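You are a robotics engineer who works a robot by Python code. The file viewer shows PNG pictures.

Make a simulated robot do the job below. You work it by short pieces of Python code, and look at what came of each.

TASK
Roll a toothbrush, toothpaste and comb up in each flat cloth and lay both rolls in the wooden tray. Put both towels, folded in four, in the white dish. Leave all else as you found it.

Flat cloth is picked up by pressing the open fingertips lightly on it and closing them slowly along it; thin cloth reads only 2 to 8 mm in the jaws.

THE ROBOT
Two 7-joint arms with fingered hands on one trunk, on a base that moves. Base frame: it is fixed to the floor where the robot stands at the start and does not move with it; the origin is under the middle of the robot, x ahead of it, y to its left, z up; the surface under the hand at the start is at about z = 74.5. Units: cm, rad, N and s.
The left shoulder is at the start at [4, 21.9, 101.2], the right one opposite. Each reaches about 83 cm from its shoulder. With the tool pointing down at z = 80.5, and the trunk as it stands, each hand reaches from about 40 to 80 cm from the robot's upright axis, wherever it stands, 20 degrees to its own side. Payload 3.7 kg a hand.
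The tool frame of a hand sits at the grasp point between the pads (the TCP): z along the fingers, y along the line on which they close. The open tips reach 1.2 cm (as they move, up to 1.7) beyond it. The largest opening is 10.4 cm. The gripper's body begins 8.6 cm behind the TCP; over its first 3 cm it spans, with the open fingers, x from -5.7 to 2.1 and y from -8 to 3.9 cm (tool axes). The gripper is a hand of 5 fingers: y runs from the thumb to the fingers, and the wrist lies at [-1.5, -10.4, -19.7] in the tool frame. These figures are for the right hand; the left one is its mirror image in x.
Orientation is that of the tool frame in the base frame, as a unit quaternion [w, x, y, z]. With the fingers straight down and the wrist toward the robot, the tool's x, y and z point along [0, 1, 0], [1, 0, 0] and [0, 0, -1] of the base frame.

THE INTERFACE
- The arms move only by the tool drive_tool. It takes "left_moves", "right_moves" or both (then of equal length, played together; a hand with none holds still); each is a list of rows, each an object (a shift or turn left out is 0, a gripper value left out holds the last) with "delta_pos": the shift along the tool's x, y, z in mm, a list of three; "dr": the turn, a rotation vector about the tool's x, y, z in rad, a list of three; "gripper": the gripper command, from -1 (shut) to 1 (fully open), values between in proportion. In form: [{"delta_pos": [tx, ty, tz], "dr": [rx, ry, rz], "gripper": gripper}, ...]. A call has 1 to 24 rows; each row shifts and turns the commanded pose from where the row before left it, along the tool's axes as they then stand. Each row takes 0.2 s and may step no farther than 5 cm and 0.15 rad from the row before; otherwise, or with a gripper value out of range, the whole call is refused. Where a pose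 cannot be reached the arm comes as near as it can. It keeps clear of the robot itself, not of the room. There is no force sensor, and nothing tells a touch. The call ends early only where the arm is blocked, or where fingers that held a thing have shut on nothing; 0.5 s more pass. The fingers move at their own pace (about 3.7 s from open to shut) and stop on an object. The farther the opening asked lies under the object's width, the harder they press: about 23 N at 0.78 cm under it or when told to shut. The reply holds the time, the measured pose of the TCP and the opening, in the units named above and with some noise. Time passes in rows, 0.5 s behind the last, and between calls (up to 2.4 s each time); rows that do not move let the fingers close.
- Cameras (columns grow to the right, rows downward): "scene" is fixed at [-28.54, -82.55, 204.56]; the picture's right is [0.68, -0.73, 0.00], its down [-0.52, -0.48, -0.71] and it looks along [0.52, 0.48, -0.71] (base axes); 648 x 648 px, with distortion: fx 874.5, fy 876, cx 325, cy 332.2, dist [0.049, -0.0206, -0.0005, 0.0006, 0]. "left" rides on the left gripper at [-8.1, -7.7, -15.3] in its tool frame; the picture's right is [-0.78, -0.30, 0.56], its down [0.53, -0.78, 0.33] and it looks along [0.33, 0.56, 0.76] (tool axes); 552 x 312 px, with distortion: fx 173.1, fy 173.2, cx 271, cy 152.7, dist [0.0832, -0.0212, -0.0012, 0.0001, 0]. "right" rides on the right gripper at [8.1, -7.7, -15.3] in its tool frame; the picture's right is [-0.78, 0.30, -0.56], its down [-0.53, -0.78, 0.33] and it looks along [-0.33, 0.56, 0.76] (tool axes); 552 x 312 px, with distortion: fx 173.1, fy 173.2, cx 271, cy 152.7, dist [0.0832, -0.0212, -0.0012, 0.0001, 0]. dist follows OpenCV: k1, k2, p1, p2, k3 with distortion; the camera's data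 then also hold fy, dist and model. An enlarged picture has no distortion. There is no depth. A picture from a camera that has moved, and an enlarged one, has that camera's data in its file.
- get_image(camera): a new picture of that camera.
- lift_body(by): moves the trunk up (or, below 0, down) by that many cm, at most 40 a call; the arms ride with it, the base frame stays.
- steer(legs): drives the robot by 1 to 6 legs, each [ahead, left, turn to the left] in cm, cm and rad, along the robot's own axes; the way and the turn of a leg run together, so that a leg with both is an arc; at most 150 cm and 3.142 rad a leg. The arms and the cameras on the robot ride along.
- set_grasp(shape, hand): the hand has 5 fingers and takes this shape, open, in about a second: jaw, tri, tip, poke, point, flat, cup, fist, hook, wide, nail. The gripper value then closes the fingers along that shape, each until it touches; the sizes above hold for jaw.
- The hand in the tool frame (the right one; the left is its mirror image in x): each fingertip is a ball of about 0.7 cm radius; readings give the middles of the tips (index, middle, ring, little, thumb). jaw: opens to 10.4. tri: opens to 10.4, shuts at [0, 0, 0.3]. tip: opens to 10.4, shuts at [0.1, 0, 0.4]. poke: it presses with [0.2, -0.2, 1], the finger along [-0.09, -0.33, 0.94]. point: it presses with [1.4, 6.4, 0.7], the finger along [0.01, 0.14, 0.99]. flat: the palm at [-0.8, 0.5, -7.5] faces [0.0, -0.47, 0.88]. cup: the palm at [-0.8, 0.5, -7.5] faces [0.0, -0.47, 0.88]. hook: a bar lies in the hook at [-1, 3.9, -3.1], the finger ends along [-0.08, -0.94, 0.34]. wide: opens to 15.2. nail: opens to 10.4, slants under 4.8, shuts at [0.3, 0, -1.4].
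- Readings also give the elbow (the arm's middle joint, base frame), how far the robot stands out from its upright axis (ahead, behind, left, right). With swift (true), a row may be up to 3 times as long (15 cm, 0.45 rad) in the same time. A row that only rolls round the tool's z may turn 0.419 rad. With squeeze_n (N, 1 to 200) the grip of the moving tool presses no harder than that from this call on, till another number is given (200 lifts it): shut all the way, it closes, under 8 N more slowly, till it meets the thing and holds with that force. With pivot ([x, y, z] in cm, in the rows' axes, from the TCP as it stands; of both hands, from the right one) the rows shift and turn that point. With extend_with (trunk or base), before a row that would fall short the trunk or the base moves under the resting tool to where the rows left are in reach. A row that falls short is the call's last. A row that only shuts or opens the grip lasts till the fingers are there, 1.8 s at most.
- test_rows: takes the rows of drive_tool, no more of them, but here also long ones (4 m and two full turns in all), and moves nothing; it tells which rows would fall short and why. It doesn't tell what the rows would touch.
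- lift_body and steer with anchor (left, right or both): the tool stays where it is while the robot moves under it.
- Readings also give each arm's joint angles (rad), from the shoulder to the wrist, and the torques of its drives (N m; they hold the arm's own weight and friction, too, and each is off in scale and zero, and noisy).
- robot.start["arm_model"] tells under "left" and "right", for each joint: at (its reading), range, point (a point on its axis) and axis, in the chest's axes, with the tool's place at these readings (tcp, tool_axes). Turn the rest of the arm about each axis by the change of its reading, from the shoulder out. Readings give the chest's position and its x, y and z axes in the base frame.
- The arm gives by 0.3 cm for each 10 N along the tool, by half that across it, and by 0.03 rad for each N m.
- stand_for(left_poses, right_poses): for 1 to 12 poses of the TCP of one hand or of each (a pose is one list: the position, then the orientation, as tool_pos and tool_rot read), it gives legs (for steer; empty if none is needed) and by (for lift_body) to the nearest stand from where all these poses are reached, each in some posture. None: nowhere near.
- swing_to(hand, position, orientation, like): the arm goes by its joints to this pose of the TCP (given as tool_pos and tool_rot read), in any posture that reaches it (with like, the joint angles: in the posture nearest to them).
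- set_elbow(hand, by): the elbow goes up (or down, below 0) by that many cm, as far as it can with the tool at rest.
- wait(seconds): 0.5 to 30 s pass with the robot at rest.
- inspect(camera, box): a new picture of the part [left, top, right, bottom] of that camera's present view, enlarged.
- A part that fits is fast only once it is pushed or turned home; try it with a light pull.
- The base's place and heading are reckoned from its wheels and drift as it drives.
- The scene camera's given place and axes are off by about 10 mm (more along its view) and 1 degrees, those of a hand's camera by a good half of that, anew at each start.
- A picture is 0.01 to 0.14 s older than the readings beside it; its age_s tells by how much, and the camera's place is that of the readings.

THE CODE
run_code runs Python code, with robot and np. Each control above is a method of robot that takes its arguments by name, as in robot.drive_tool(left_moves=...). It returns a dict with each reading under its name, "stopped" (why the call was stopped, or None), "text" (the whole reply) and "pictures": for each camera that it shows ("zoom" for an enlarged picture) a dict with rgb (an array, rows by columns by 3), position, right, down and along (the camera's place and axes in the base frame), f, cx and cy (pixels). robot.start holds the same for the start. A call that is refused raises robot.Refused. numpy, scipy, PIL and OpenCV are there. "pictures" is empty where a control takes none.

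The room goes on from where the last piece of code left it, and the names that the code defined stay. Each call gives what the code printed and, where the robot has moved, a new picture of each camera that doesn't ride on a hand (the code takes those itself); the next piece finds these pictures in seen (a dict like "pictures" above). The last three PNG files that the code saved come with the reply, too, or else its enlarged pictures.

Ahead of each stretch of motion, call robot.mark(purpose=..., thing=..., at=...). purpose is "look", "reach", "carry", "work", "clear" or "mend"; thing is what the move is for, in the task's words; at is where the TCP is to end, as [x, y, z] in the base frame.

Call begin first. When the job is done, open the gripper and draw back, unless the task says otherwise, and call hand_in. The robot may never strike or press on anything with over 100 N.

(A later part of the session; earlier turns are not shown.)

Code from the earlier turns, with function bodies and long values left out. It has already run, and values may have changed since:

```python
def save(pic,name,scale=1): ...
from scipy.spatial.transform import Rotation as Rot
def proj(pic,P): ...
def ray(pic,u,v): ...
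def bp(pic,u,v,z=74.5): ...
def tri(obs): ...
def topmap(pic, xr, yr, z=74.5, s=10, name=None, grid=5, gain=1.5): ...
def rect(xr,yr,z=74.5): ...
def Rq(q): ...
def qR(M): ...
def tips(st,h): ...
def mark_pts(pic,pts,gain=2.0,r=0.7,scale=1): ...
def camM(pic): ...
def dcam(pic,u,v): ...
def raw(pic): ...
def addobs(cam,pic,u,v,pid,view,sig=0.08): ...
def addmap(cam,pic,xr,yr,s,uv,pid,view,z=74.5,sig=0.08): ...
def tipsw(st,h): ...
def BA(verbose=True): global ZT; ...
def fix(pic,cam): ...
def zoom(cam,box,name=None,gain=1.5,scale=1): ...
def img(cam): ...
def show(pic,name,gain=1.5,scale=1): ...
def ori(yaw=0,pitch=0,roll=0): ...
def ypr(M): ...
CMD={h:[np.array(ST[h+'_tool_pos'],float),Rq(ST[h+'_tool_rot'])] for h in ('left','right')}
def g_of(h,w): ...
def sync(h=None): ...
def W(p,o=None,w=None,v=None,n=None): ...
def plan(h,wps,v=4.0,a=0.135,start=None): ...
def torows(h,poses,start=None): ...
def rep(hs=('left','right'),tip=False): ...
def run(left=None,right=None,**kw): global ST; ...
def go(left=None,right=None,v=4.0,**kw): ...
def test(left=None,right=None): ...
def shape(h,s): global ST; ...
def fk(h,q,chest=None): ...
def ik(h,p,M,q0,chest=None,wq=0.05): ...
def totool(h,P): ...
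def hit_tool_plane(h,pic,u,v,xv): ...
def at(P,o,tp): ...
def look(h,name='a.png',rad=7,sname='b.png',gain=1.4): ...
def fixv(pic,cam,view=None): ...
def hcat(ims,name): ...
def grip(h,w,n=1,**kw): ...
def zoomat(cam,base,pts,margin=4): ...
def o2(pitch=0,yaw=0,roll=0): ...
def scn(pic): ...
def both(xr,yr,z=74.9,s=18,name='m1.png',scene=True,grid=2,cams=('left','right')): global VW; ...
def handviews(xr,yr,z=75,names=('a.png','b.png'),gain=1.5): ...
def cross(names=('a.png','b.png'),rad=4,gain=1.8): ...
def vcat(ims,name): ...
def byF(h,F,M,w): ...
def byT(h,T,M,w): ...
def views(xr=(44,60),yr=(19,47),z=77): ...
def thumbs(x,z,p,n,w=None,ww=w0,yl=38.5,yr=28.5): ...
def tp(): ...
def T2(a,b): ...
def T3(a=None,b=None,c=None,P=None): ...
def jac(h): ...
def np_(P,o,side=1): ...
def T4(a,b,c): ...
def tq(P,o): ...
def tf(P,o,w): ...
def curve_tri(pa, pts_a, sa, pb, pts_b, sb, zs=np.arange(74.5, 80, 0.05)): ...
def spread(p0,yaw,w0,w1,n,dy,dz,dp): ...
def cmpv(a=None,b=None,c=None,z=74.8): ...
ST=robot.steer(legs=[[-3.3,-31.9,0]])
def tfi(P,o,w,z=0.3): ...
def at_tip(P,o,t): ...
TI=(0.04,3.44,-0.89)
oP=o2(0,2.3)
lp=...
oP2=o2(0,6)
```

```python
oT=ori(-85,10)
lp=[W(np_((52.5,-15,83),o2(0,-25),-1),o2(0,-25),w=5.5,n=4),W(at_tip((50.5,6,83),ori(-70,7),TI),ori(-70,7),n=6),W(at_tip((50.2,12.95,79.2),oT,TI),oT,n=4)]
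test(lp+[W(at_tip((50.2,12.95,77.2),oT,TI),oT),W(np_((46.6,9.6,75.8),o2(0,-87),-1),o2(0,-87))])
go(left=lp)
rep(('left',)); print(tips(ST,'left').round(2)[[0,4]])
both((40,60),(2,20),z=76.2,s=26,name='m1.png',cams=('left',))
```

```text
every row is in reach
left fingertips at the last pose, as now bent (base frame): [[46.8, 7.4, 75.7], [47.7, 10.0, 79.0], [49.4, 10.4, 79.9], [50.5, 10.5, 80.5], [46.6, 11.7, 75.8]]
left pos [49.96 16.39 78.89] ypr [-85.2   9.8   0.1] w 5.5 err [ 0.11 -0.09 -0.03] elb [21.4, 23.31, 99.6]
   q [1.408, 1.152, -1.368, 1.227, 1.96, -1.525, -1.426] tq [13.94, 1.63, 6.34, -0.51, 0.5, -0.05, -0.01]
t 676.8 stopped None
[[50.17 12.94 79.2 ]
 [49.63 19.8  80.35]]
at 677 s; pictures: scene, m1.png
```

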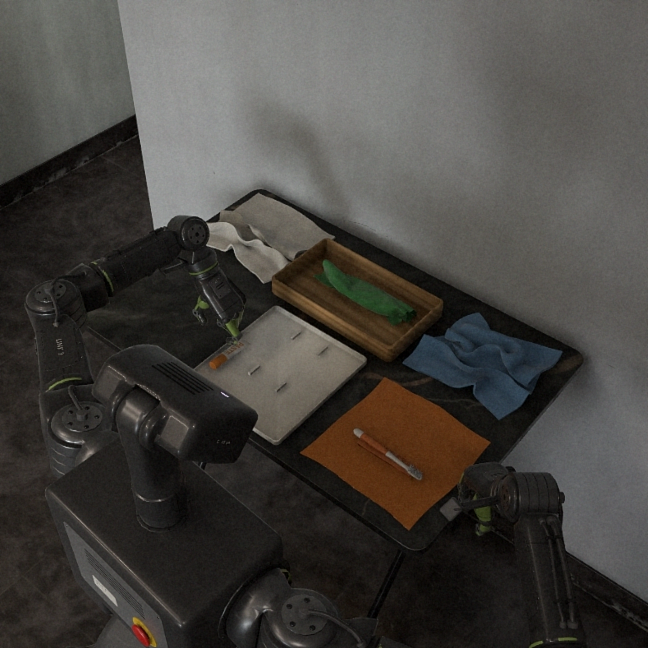

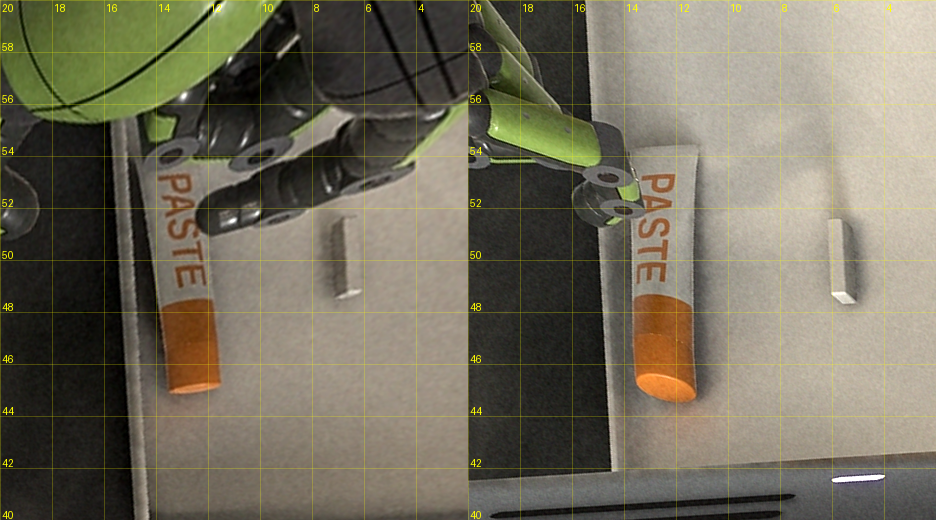

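```python
robot.mark(purpose='work',thing='orange toothpaste',at=list(at_tip((48.9,9.7,77.2),oT,TI)))
go(left=[W(at_tip((49.9,12.85,77.9),oT,TI),n=2),W(at_tip((49.9,12.85,77.25),oT,TI),n=3)])
rep(('left',)); print(tips(ST,'left').round(2)[[0,4]])
L2,R2,s2=views((43,57),(6,18),76)
```

```text
left pos [49.62 16.27 77.06] ypr [-85.    9.8   0.1] w 5.48 err [ 0.07 -0.11  0.09] elb [21.09, 23.49, 99.5]
   q [1.435, 1.166, -1.464, 1.246, 1.998, -1.464, -1.445] tq [11.83, 1.95, 6.07, -0.93, 0.44, 0.01, -0.1]
t 678.2 stopped None
[[49.84 12.82 77.37]
 [49.28 19.68 78.52]]
at 678 s; pictures: scene, a.png, b.png, c.png
```

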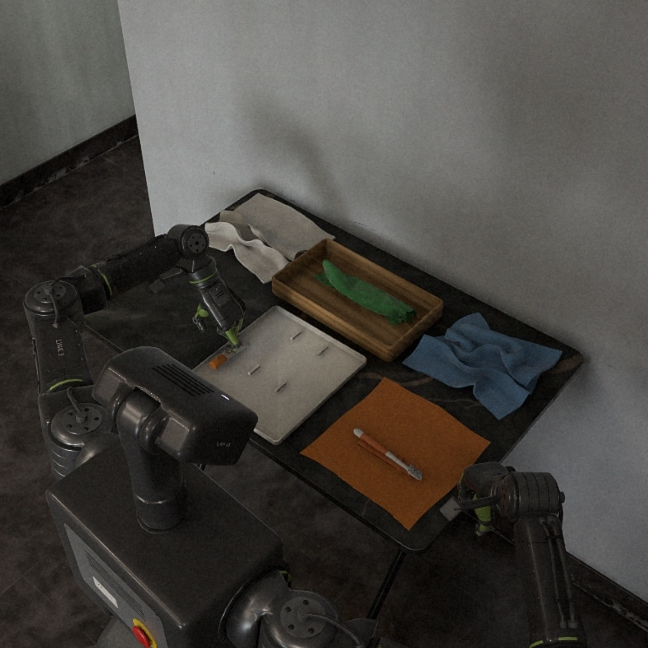

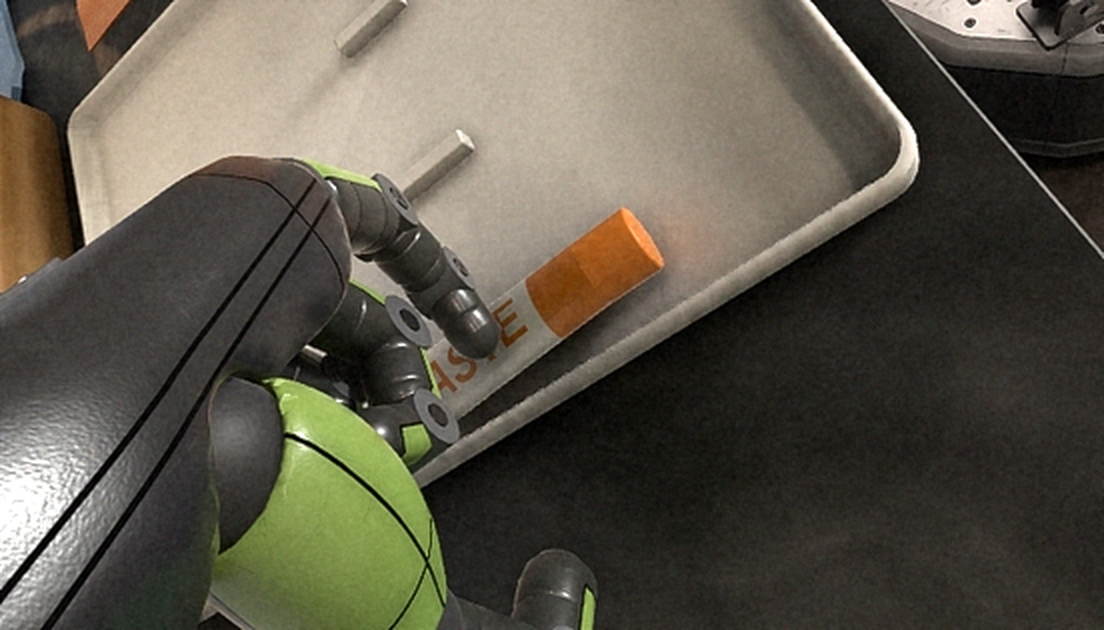

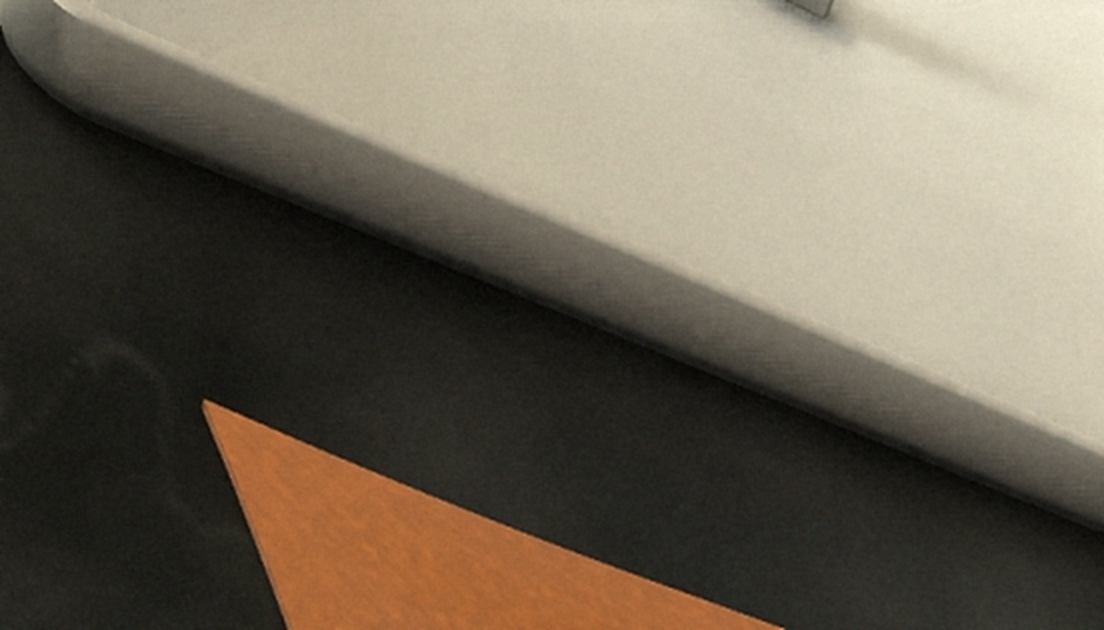

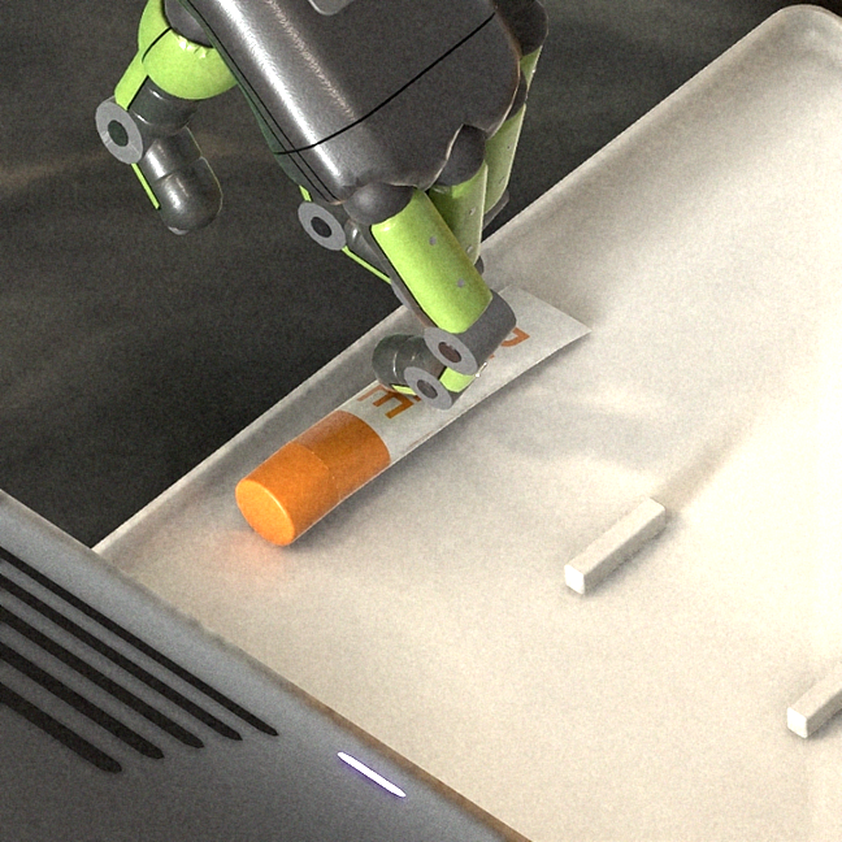

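```python
go(left=[W(at_tip((48.7,9.7,77.2),oT,TI),n=6)])
rep(('left',))
robot.mark(purpose='reach',thing='orange toothpaste',at=list(np_((46.7,9.5,75.9),o2(0,-87),-1)))
go(left=[W(at_tip((48.6,9.4,78.9),oT,TI),n=2),W(np_((46.7,9.5,79.2),o2(0,-87),-1),o2(0,-87),w=3.3,n=4)])
rep(('left',)); print(tips(ST,'left').round(2)[[0,4]])
both((40,60),(2,20),z=76.2,s=26,name='m1.png',cams=('left',))
```

```text
left pos [48.47 13.17 77.06] ypr [-85.    9.8   0.1] w 5.5 err [ 0.12 -0.06  0.14] elb [20.2, 23.9, 99.41]
   q [1.421, 1.197, -1.454, 1.396, 1.983, -1.412, -1.337] tq [10.07, 1.89, 5.3, -0.23, 0.4, -0.01, -0.06]
t 679.7 stopped None
left pos [46.98  9.35 77.75] ypr [-86.9   0.    0. ] w 3.59 err [ 0.03 -0.16 -0.05] elb [18.91, 24.5, 98.9]
   q [1.356, 1.236, -1.401, 1.47, 2.136, -1.37, -1.37] tq [11.91, 2.92, 7.05, -0.77, 0.82, 0.08, -0.09]
t 681.3 stopped None
[[46.92  7.   79.17]
 [46.7  11.92 79.27]]
at 681 s; pictures: scene, m1.png
```

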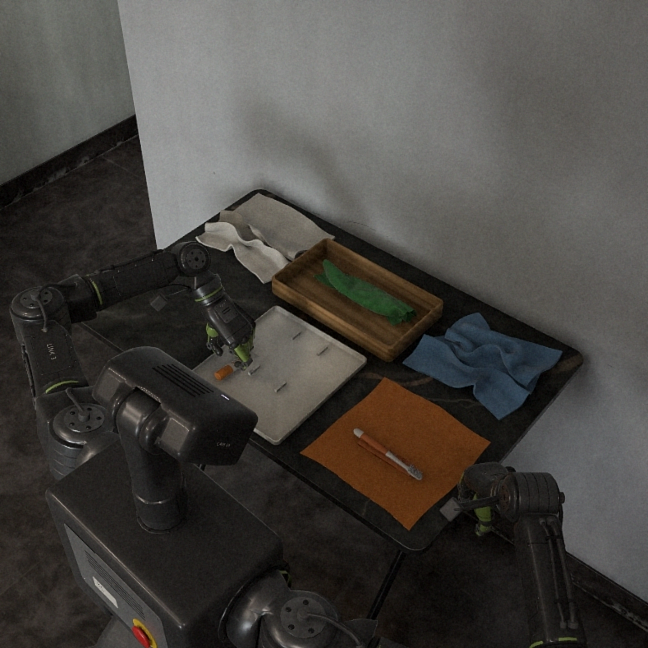

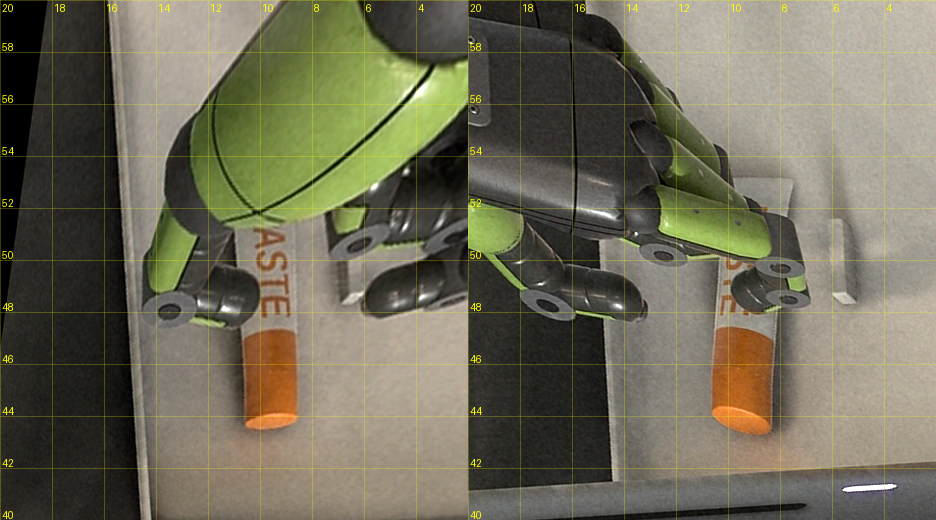

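```python
oT=o2(0,-89)
go(left=[W(np_((46.45,9.65,76.7),oT,-1),oT,n=4),W(np_((46.45,9.65,75.85),oT,-1),n=2)])
rep(('left',)); print(tips(ST,'left').round(2)[[0,4]])
e=ST['left_tool_pos'][2]-CMD['left'][0][2]
if -0.02<e<0.4:
    grip('left',0,n=6,squeeze_n=8); rep(('left',))
    robot.mark(purpose='carry',thing='orange toothpaste',at=[55.4,-28.5,75.5])
    go(left=[W(CMD['left'][0]+[0,0,4.0],n=5)])
    rep(('left',)); print(tips(ST,'left').round(2)[[0,4]])
L2,R2,s2=views((42,56),(4,16),78)
```

```text
left pos [46.79  9.5  74.58] ypr [-89.3   0.    0. ] w 3.26 err [ 0.09 -0.15  0.13] elb [19.31, 24.19, 97.9]
   q [1.288, 1.216, -1.408, 1.438, 2.135, -1.342, -1.459] tq [10.46, 3.23, 5.53, -1.45, 0.08, -0.04, -0.15]
t 683.0 stopped None
[[46.56  7.21 75.98]
 [46.57 11.86 76.09]]
left pos [46.75  9.54 74.51] ypr [-89.2  -0.1  -0.1] w 1.56 err [ 0.05 -0.11  0.06] elb [19.18, 24.19, 97.89]
   q [1.286, 1.216, -1.408, 1.435, 2.136, -1.342, -1.461] tq [11.14, 3.53, 5.89, -0.69, 0.31, -0.01, -0.09]
t 685.3 stopped None
left pos [46.81  9.58 78.42] ypr [-89.3   0.   -0.1] w 1.53 err [ 0.11 -0.07 -0.03] elb [19.1, 24.39, 99.2]
   q [1.374, 1.23, -1.407, 1.456, 2.143, -1.408, -1.403] tq [12.36, 2.84, 7.05, -0.48, 0.77, 0.03, -0.02]
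t 686.8 stopped None
[[46.51  8.23 79.81]
 [46.49 11.12 79.92]]
at 687 s; pictures: scene, a.png, b.png, c.png
```

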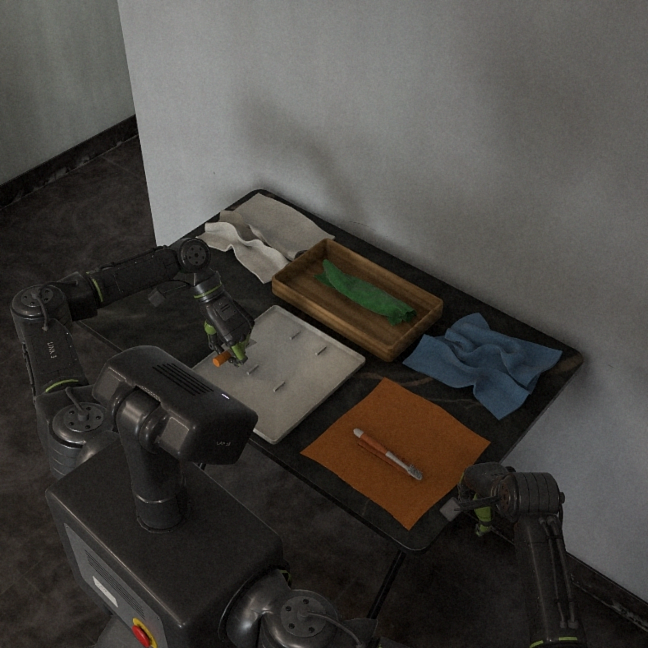

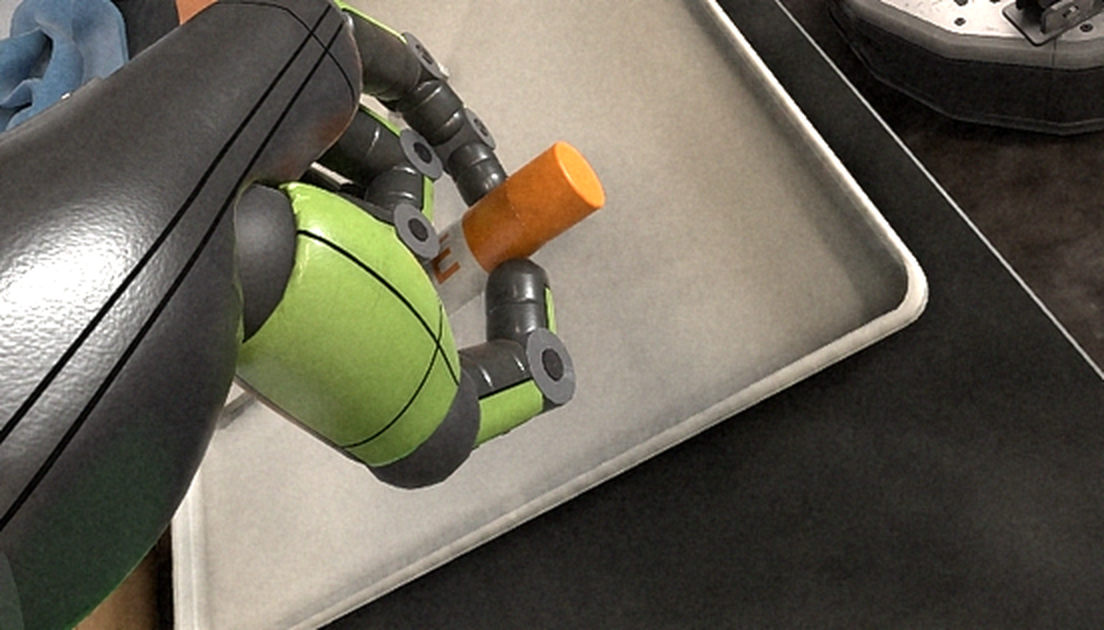

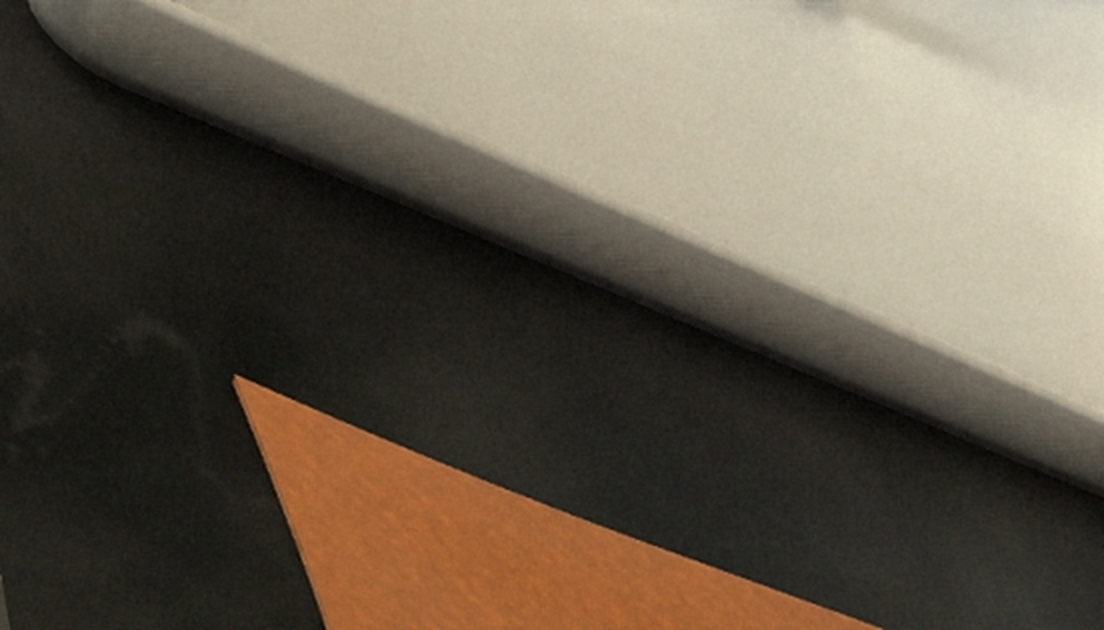

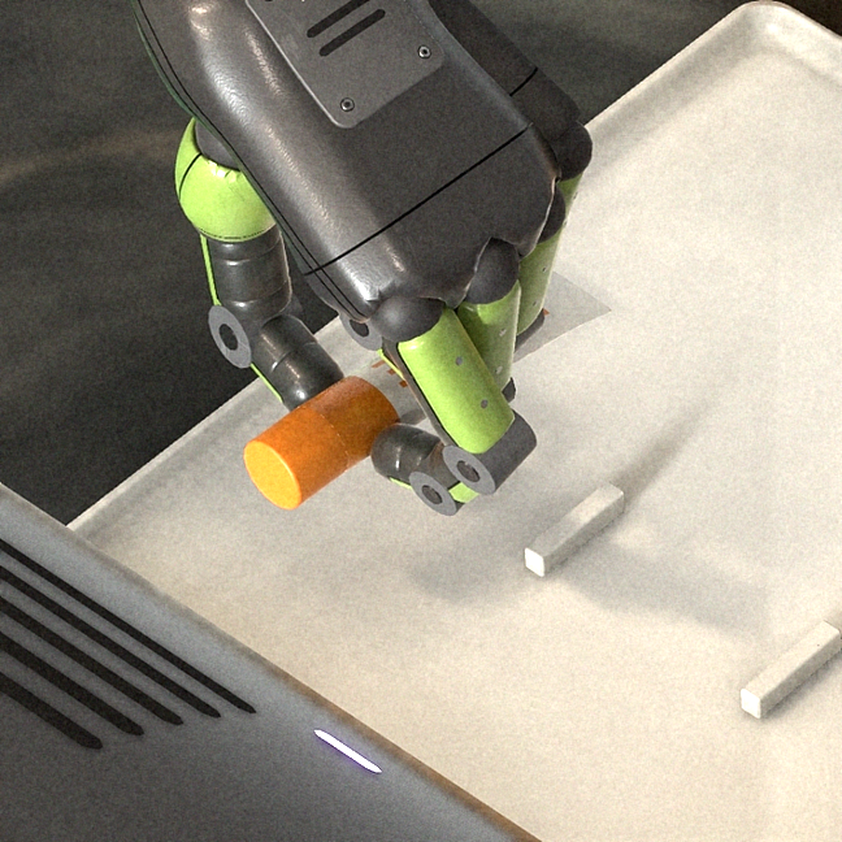

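```python
def on_y(pic,u,v,y):
    d=ray(pic,u,v); t=(y-pic['position'][1])/d[1]; return (pic['position']+t*d).round(2)
print(on_y(s2,611/1.3,309/1.3,8.2), on_y(s2,272/1.3,474/1.3,9.65), T3((580,175),None,(272,474)))
oP3=o2(12,2.3)
lp=[W(np_((47.5,4,83),o2(0,-78),-1),o2(0,-78),n=4),W(np_((52.5,-16,83),o2(7,-25),-1),o2(7,-25),n=9),W(np_((55.4,-28.0,80.3),oP3,-1),oP3,n=6),W(np_((55.5,-28.6,78.6),oP3,-1),n=2)]
test(lp)
go(left=lp)
rep(('left',)); print(tips(ST,'left').round(2)[[0,4]])
L2,R2,s2=views((48,60),(-37,-16),76)
```

```text
[53.49  8.2  79.43] [43.94  9.65 80.02] (array([43.78,  9.5 , 80.21]), array([0.05, 0.05]))
every row is in reach
left fingertips at the last pose, as now bent (base frame): [[56.9, -28.7, 78.2], [56.2, -27.6, 83.0], [56.0, -26.0, 83.7], [56.1, -24.8, 84.2], [54.0, -28.8, 78.9]]
left pos [ 55.32 -28.45  77.15] ypr [ 2.1 11.9  0.5] w 1.53 err [ 0.12 -0.1  -0.08] elb [38.28, 0.09, 101.02]
   q [1.571, 0.216, -1.648, 1.485, 1.147, -1.393, 1.354] tq [17.92, 0.39, 6.75, -0.73, -0.62, 0.16, -0.07]
t 691.9 stopped None
[[ 56.94 -28.72  78.23]
 [ 54.1  -28.73  78.93]]
at 692 s; pictures: scene, a.png, b.png, c.png
```

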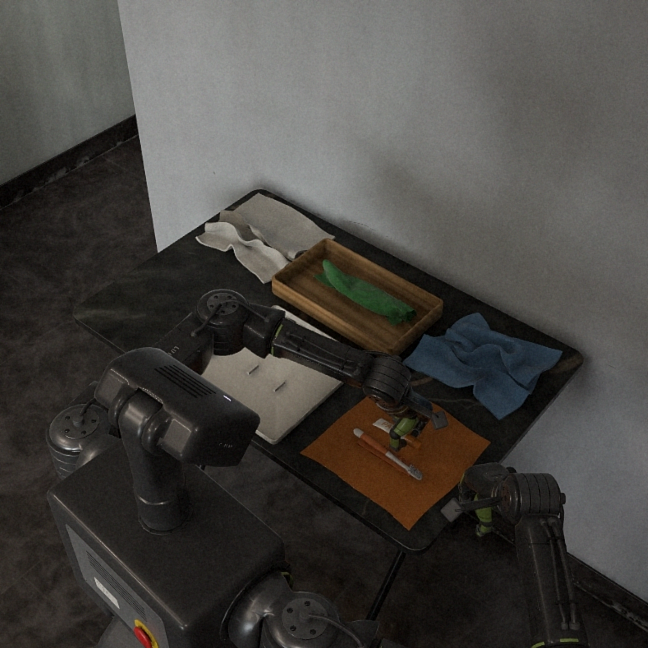

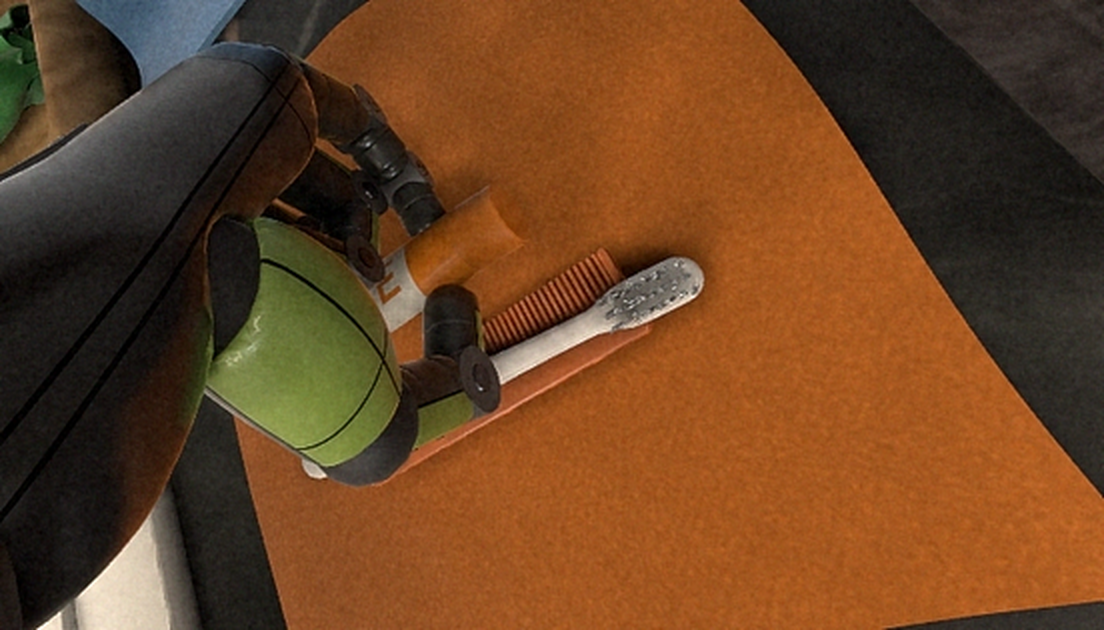

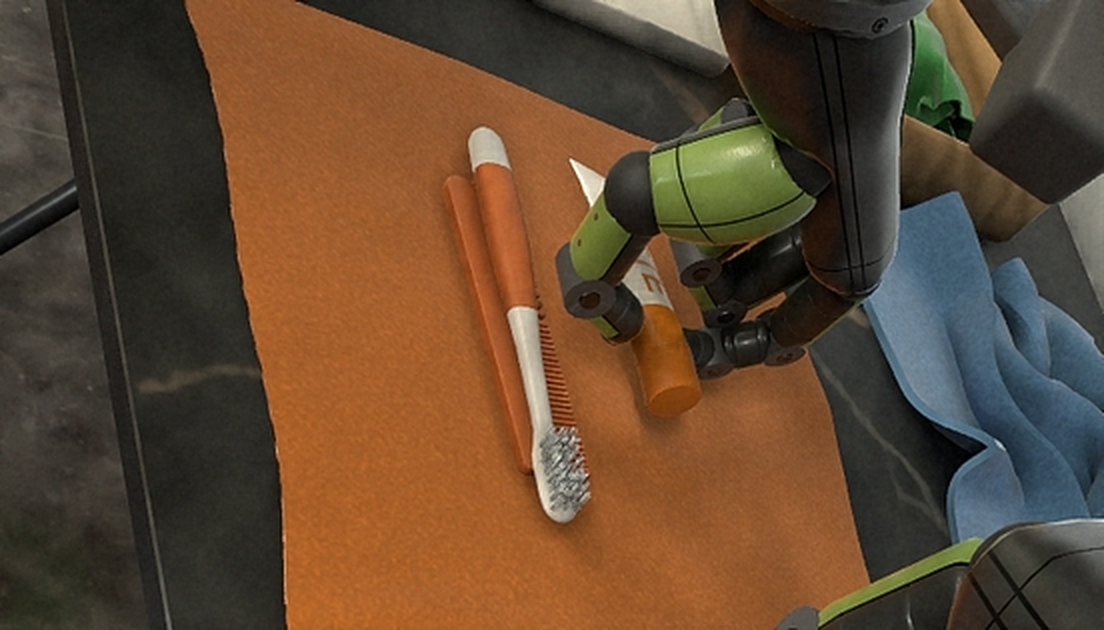

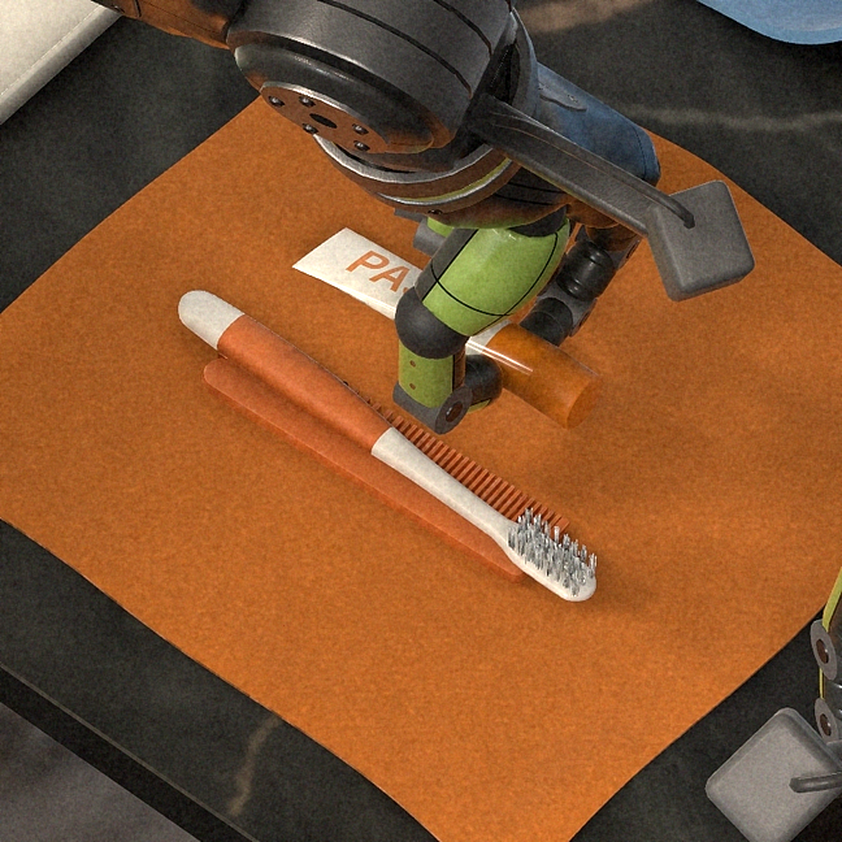

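```python
go(left=[W(np_((55.3,-28.5,76.85),oP3,-1),n=4)])
rep(('left',))
go(left=[W(None,w=2.2,n=3),W(None,w=3.1,n=3)])
robot.mark(purpose='clear',thing='orange toothpaste',at=[52,-22,82])
go(left=[W(np_((55.3,-28.5,80.5),oP3,-1),n=4)])
L2,R2,s2=views((48,60),(-37,-16),76)
```

```text
left pos [ 55.05 -28.38  75.45] ypr [ 2.  12.   0.4] w 1.53 err [ 0.05 -0.13 -0.03] elb [38.3, 0.19, 100.02]
   q [1.541, 0.22, -1.662, 1.494, 1.117, -1.375, 1.37] tq [17.67, 0.02, 6.45, -1.01, -0.66, 0.12, -0.01]
t 693.0 stopped None
at 696 s; pictures: scene, a.png, b.png, c.png
```

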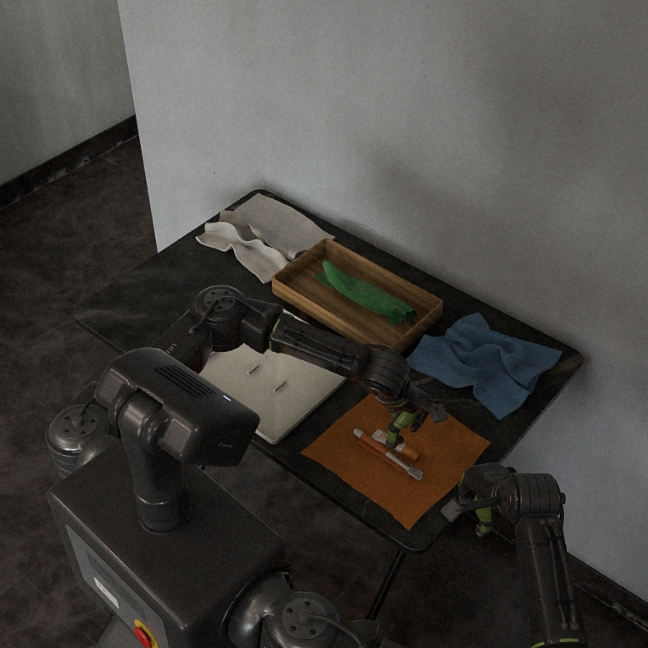

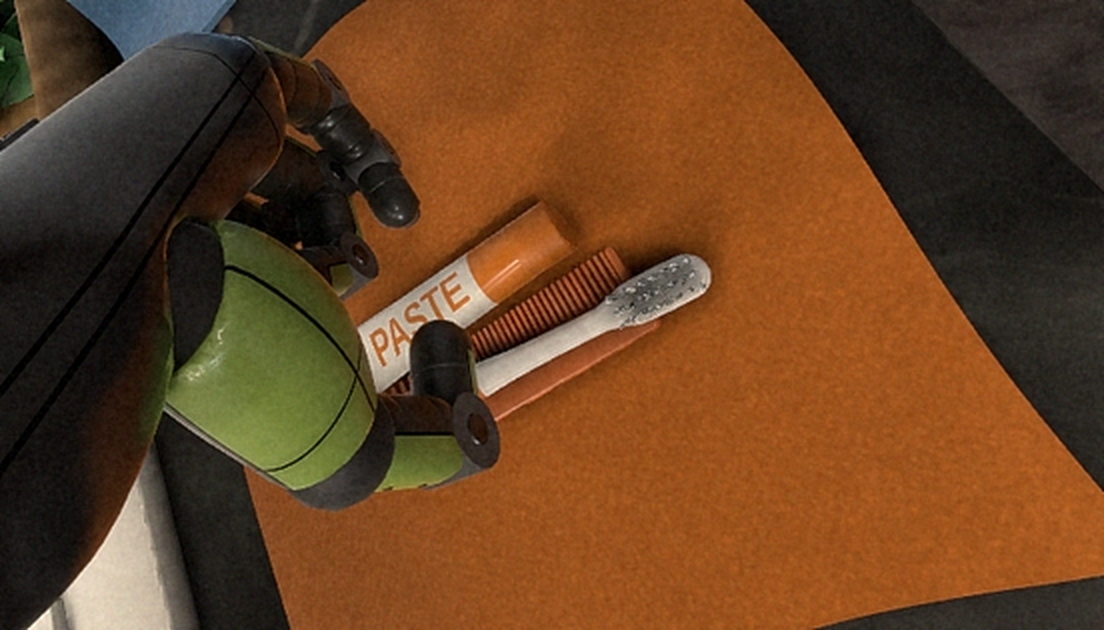

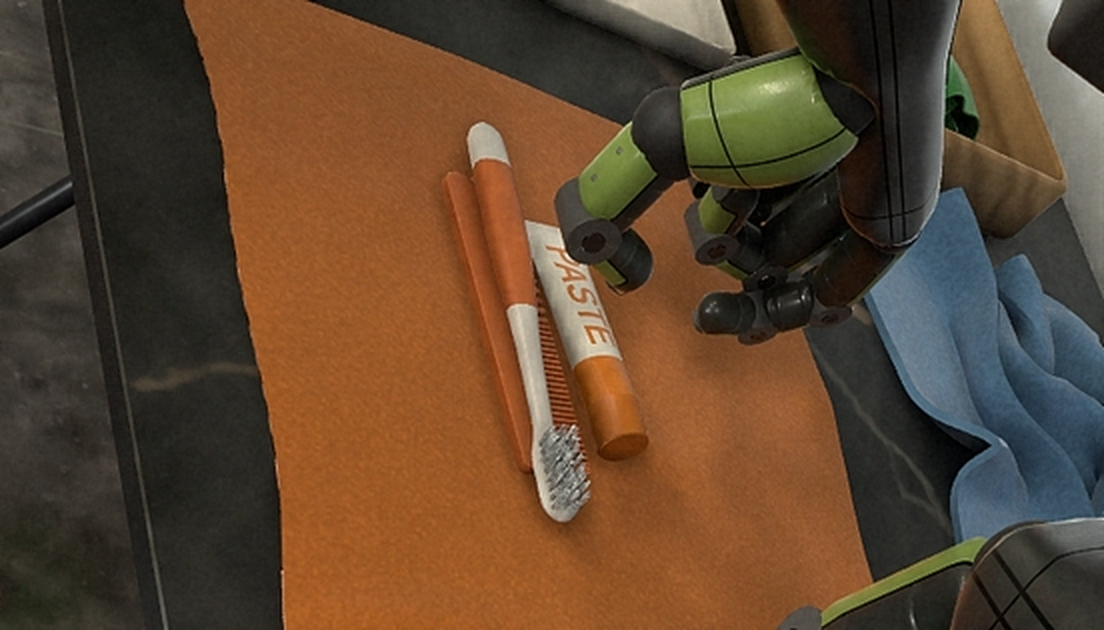

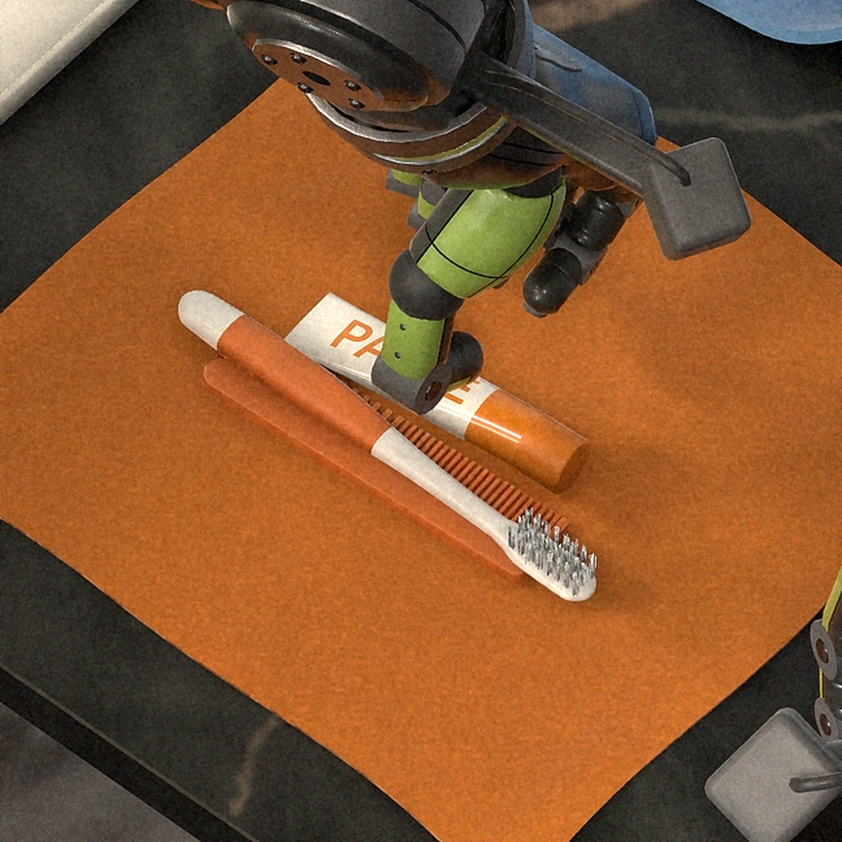

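```python
oL=o2(0,-80); oR=o2(0,86)
lp=[W((51,-20,83),o2(5,-35),n=5),W((44.2,-16.8,81),o2(0,-70),n=5),W((43.65,-16.8,78.8),oL,n=2)]
rp=[W((46,-46,85),o2(0,65),w=2.2,n=5),W((44.6,-38,81),o2(0,82),n=5),W((44.4,-36.6,78.5),oR,n=2)]
test([W((43.65,-16.8,75.7),oL),W((44,-18.4,80),oL),W((52,-18.4,83),oL),W((57.5,-18.4,76.5),oL),W((67,-16,75.7),o2(0,-90))],
     [W((44.4,-36.6,75.4),oR),W((44.7,-35,80),oR),W((52,-35,83),oR),W((58,-35,76.3),oR),W((67.5,-36,75.4),o2(0,90))])
```

```text
left hand would fall short: row 5 (row 5: the arm is stretched; short by 0.6 cm and 0.017 rad; no clear posture reaches the last pose from here; it does with the base 10.0 cm ahead and 0.0 to the left; it does with the tool turned by [0.0, -0.262, 0.0] rad about the base axes; with extend_with the robot looks for a place from which the rows are in reach)
right hand would fall short: row 5 (row 5: the arm is stretched; short by 1.1 cm and 0.0 rad; no clear posture reaches the last pose from here; it does with the base 10.0 cm ahead and 0.0 to the left; it does with the tool turned by [0.0, -0.524, 0.0] rad about the base axes; with extend_with the robot looks for a place from which the rows are in reach)
left fingertips at the last pose, as now bent (base frame): [[66.9, -18.4, 77.0], [68.0, -15.7, 80.3], [69.6, -15.4, 81.2], [70.8, -15.2, 81.8], [66.9, -13.7, 77.1]]
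right fingertips at the last pose, as now bent (base frame): [[66.7, -33.9, 75.0], [68.5, -33.9, 75.0], [70.1, -36.7, 80.9], [71.2, -36.8, 81.6], [67.6, -38.2, 75.1]]
at 696 s; pictures: scene
```

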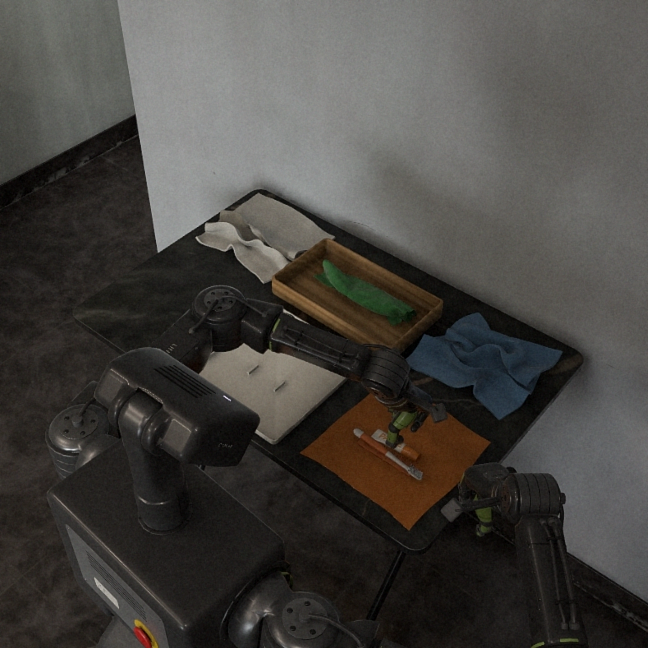

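```python
robot.mark(purpose='reach',thing='near edge of the orange cloth',at=[43.65,-16.8,75.7])
lp=[W((51,-21,83),o2(5,-35),n=5),W((44.2,-16.8,82),o2(0,-72),n=5),W((43.65,-16.8,80.5),oL,n=2)]
rp=[W((46,-46,85),o2(0,65),w=2.2,n=5),W((44.6,-39,82),o2(0,82),n=5),W((44.4,-37.5,80.2),oR,n=2)]
go(left=lp,right=rp)
shape('left','tri'); 
go(left=[W((43.65,-16.8,78.0),w=2.2,n=14)],right=[W((44.4,-36.6,77.7),n=14)],squeeze_n=20)
rep(tip=True)
both((38,58),(-42,-10),z=74.85,s=16,name='m1.png')
print(tips(ST,'left').round(2)[[0,1,4]]);print(tips(ST,'right').round(2)[[0,1,4]])
```

```text
left pos [ 43.67 -16.88  77.84] ypr [-79.9  -0.2   0.2] w 2.15 err [ 0.02 -0.08 -0.16] elb [27.8, 18.79, 97.99]
   q [1.407, 0.901, -1.494, 1.998, 1.676, -0.949, -0.375] tq [13.28, 0.48, 6.95, -0.74, 0.29, 0.62, -0.09]
   tips [[-0.86, 1.72, 0.34], [0.94, 1.77, 0.36], [2.58, -0.73, -5.56], [3.56, -0.85, -6.13], [0.01, -1.91, 0.29]]
right pos [ 44.55 -36.66  77.6 ] ypr [86.2 -0.2  0. ] w 2.11 err [ 0.15 -0.06 -0.1 ] elb [28.51, -71.31, 94.91]
   q [1.253, 0.852, -1.297, 1.918, 1.7, -1.094, -0.536] tq [17.31, 0.77, 6.39, 1.5, 0.41, 0.86, 0.16]
   tips [[0.87, 1.85, 0.41], [-0.88, 1.74, 0.29], [-2.51, -0.68, -5.57], [-3.57, -0.8, -6.26], [-0.01, -1.93, 0.27]]
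t 703.9 stopped None
[[ 43.13 -18.73  77.5 ]
 [ 44.91 -18.46  77.49]
 [ 43.35 -15.    77.54]]
[[ 43.8  -34.75  77.2 ]
 [ 45.54 -34.98  77.32]
 [ 44.43 -38.59  77.32]]
at 704 s; pictures: scene, m1.png
```

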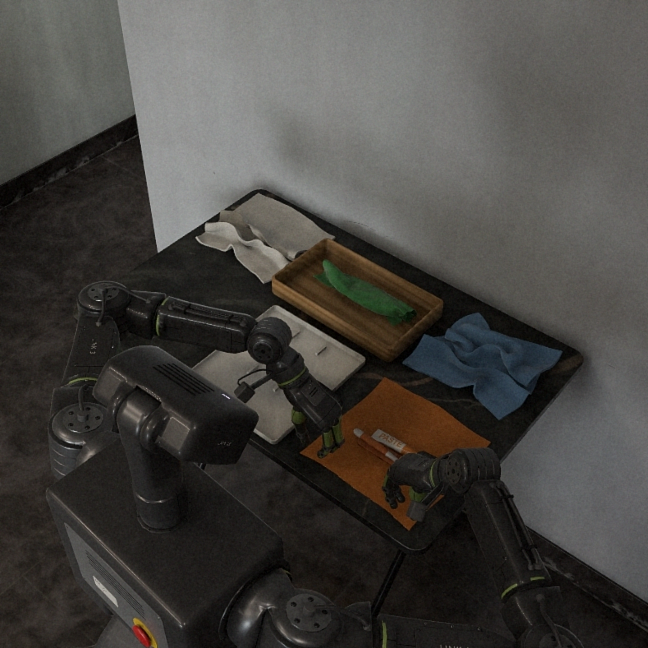

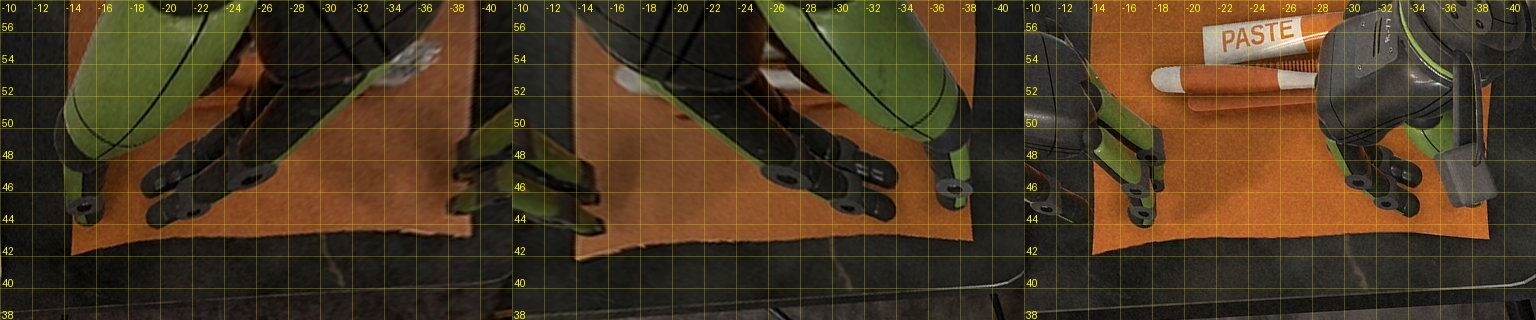

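```python
go(left=[W((43.6,-17.1,76.6),n=2),W((43.6,-17.1,75.75),n=2)],right=[W((44.2,-36.0,76.3),n=2),W((44.2,-36.0,75.4),n=2)])
rep()
```

```text
left pos [ 43.7  -17.24  76.1 ] ypr [-79.8  -0.3   0.4] w 2.25 err [ 0.1  -0.14  0.35] elb [28.11, 18.51, 97.6]
   q [1.393, 0.887, -1.539, 1.986, 1.646, -0.899, -0.379] tq [10.75, 0.19, 3.5, -0.57, -0.14, 0.06, -0.06]
right pos [ 44.33 -36.    75.66] ypr [86.2 -0.4 -0.2] w 2.15 err [0.13 0.   0.26] elb [28.58, -70.91, 93.89]
   q [1.215, 0.836, -1.316, 1.911, 1.658, -1.056, -0.539] tq [14.5, 1.54, 4.36, 1.38, 0.04, 0.13, 0.11]
t 705.1 stopped None
at 705 s; pictures: scene
```

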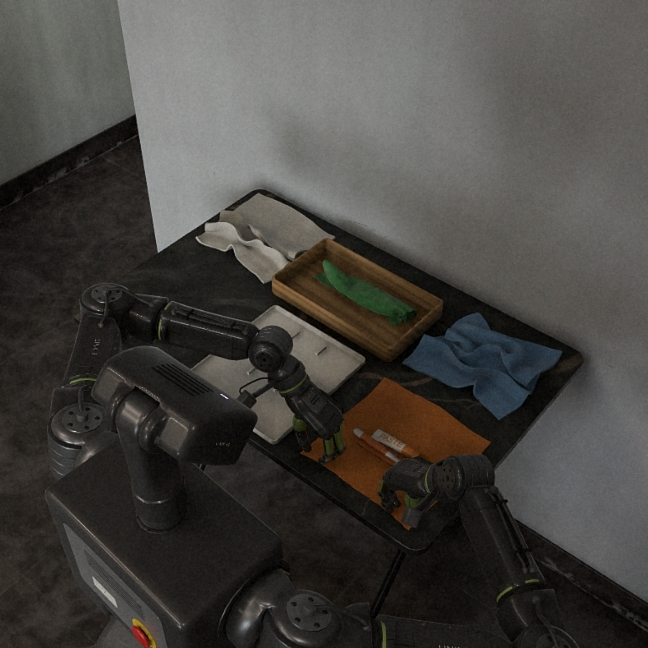

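```python
go(left=[W((43.7,-17.6,75.8),w=1.2,n=2),W((43.8,-18.1,75.8),w=0,n=2),W(None,n=3)],right=[W((44.25,-35.5,75.42),w=1.2,n=2),W((44.3,-35.0,75.42),w=0,n=2),W(None,n=3)],squeeze_n=10)
rep(tip=True)
robot.mark(purpose='work',thing='orange cloth',at=[45,-18.2,79.3])
go(left=[W((43.8,-18.1,76.15),n=2),W((45.0,-18.2,79.3),n=4)],right=[W((44.3,-35.0,75.75),n=2),W((45.5,-34.9,78.9),n=4)])
rep()
L2,R2,s2=views((40,56),(-41,-12),77)
```

```text
left pos [ 43.97 -18.22  75.95] ypr [-79.9  -0.2   0.1] w 0.88 err [ 0.17 -0.12  0.15] elb [28.92, 17.7, 97.41]
   q [1.396, 0.853, -1.541, 1.97, 1.635, -0.902, -0.358] tq [11.7, 0.94, 4.07, -0.31, 0.08, -0.07, -0.07]
   tips [[-0.83, 0.81, 0.24], [0.95, 0.78, 0.26], [2.53, -0.6, -6.34], [3.58, -0.69, -6.94], [-0.09, -0.51, 0.07]]
right pos [ 44.43 -34.97  75.56] ypr [86.2 -0.3  0. ] w 0.64 err [0.13 0.03 0.14] elb [29.29, -70.29, 94.21]
   q [1.243, 0.81, -1.349, 1.904, 1.655, -1.038, -0.515] tq [15.78, 2.01, 4.66, 1.3, -0.1, 0.13, 0.12]
   tips [[0.84, 0.7, 0.33], [-0.87, 0.71, 0.17], [-2.49, -0.58, -6.54], [-3.72, -0.7, -6.99], [0.1, -0.36, -0.05]]
t 707.0 stopped None
STOPPED stopped in row 6 (right hand): the held thing left the tool; the commanded pose is now the measured one
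t: 708.8
left_tool_pos: [45.09, -18.27, 79.15]
left_tool_rot: [-0.001, 0.996, 0.087, -0.001]
left_grip_width: 0.66
left_shape: tri
left_fingertips: [[-0.86, 0.71, 0.32], [0.88, 0.64, 0.22], [2.54, -0.46, -6.63], [3.67, -0.56, -7.0], [-0.11, -0.39, 0.09]]
left_joint angles: [1.45, 0.836, -1.494, 1.939, 1.705, -0.977, -0.365]
left_joint torques: [14.39, 1.03, 6.98, -0.15, 0.13, 0.69, 0.01]
left_elbo
left pos [ 45.09 -18.27  79.15] ypr [-80.    0.1  -0.1] w 0.66 err [0. 0. 0.] elb [29.5, 17.4, 98.68]
   q [1.45, 0.836, -1.494, 1.939, 1.705, -0.977, -0.365] tq [14.39, 1.03, 6.98, -0.15, 0.13, 0.69, 0.01]
right pos [ 45.58 -34.96  78.91] ypr [86.2 -0.2  0. ] w 0.0 err [0. 0. 0.] elb [30.09, -69.8, 95.51]
   q [1.304, 0.791, -1.307, 1.873, 1.71, -1.11, -0.506] tq [18.7, 1.47, 6.5, 1.71, 0.29, 0.88, 0.2]
t 708.8 stopped stopped in row 6 (right hand): the held thing left the tool; the commanded pose is now the measured one
at 709 s; pictures: scene, a.png, b.png, c.png
```

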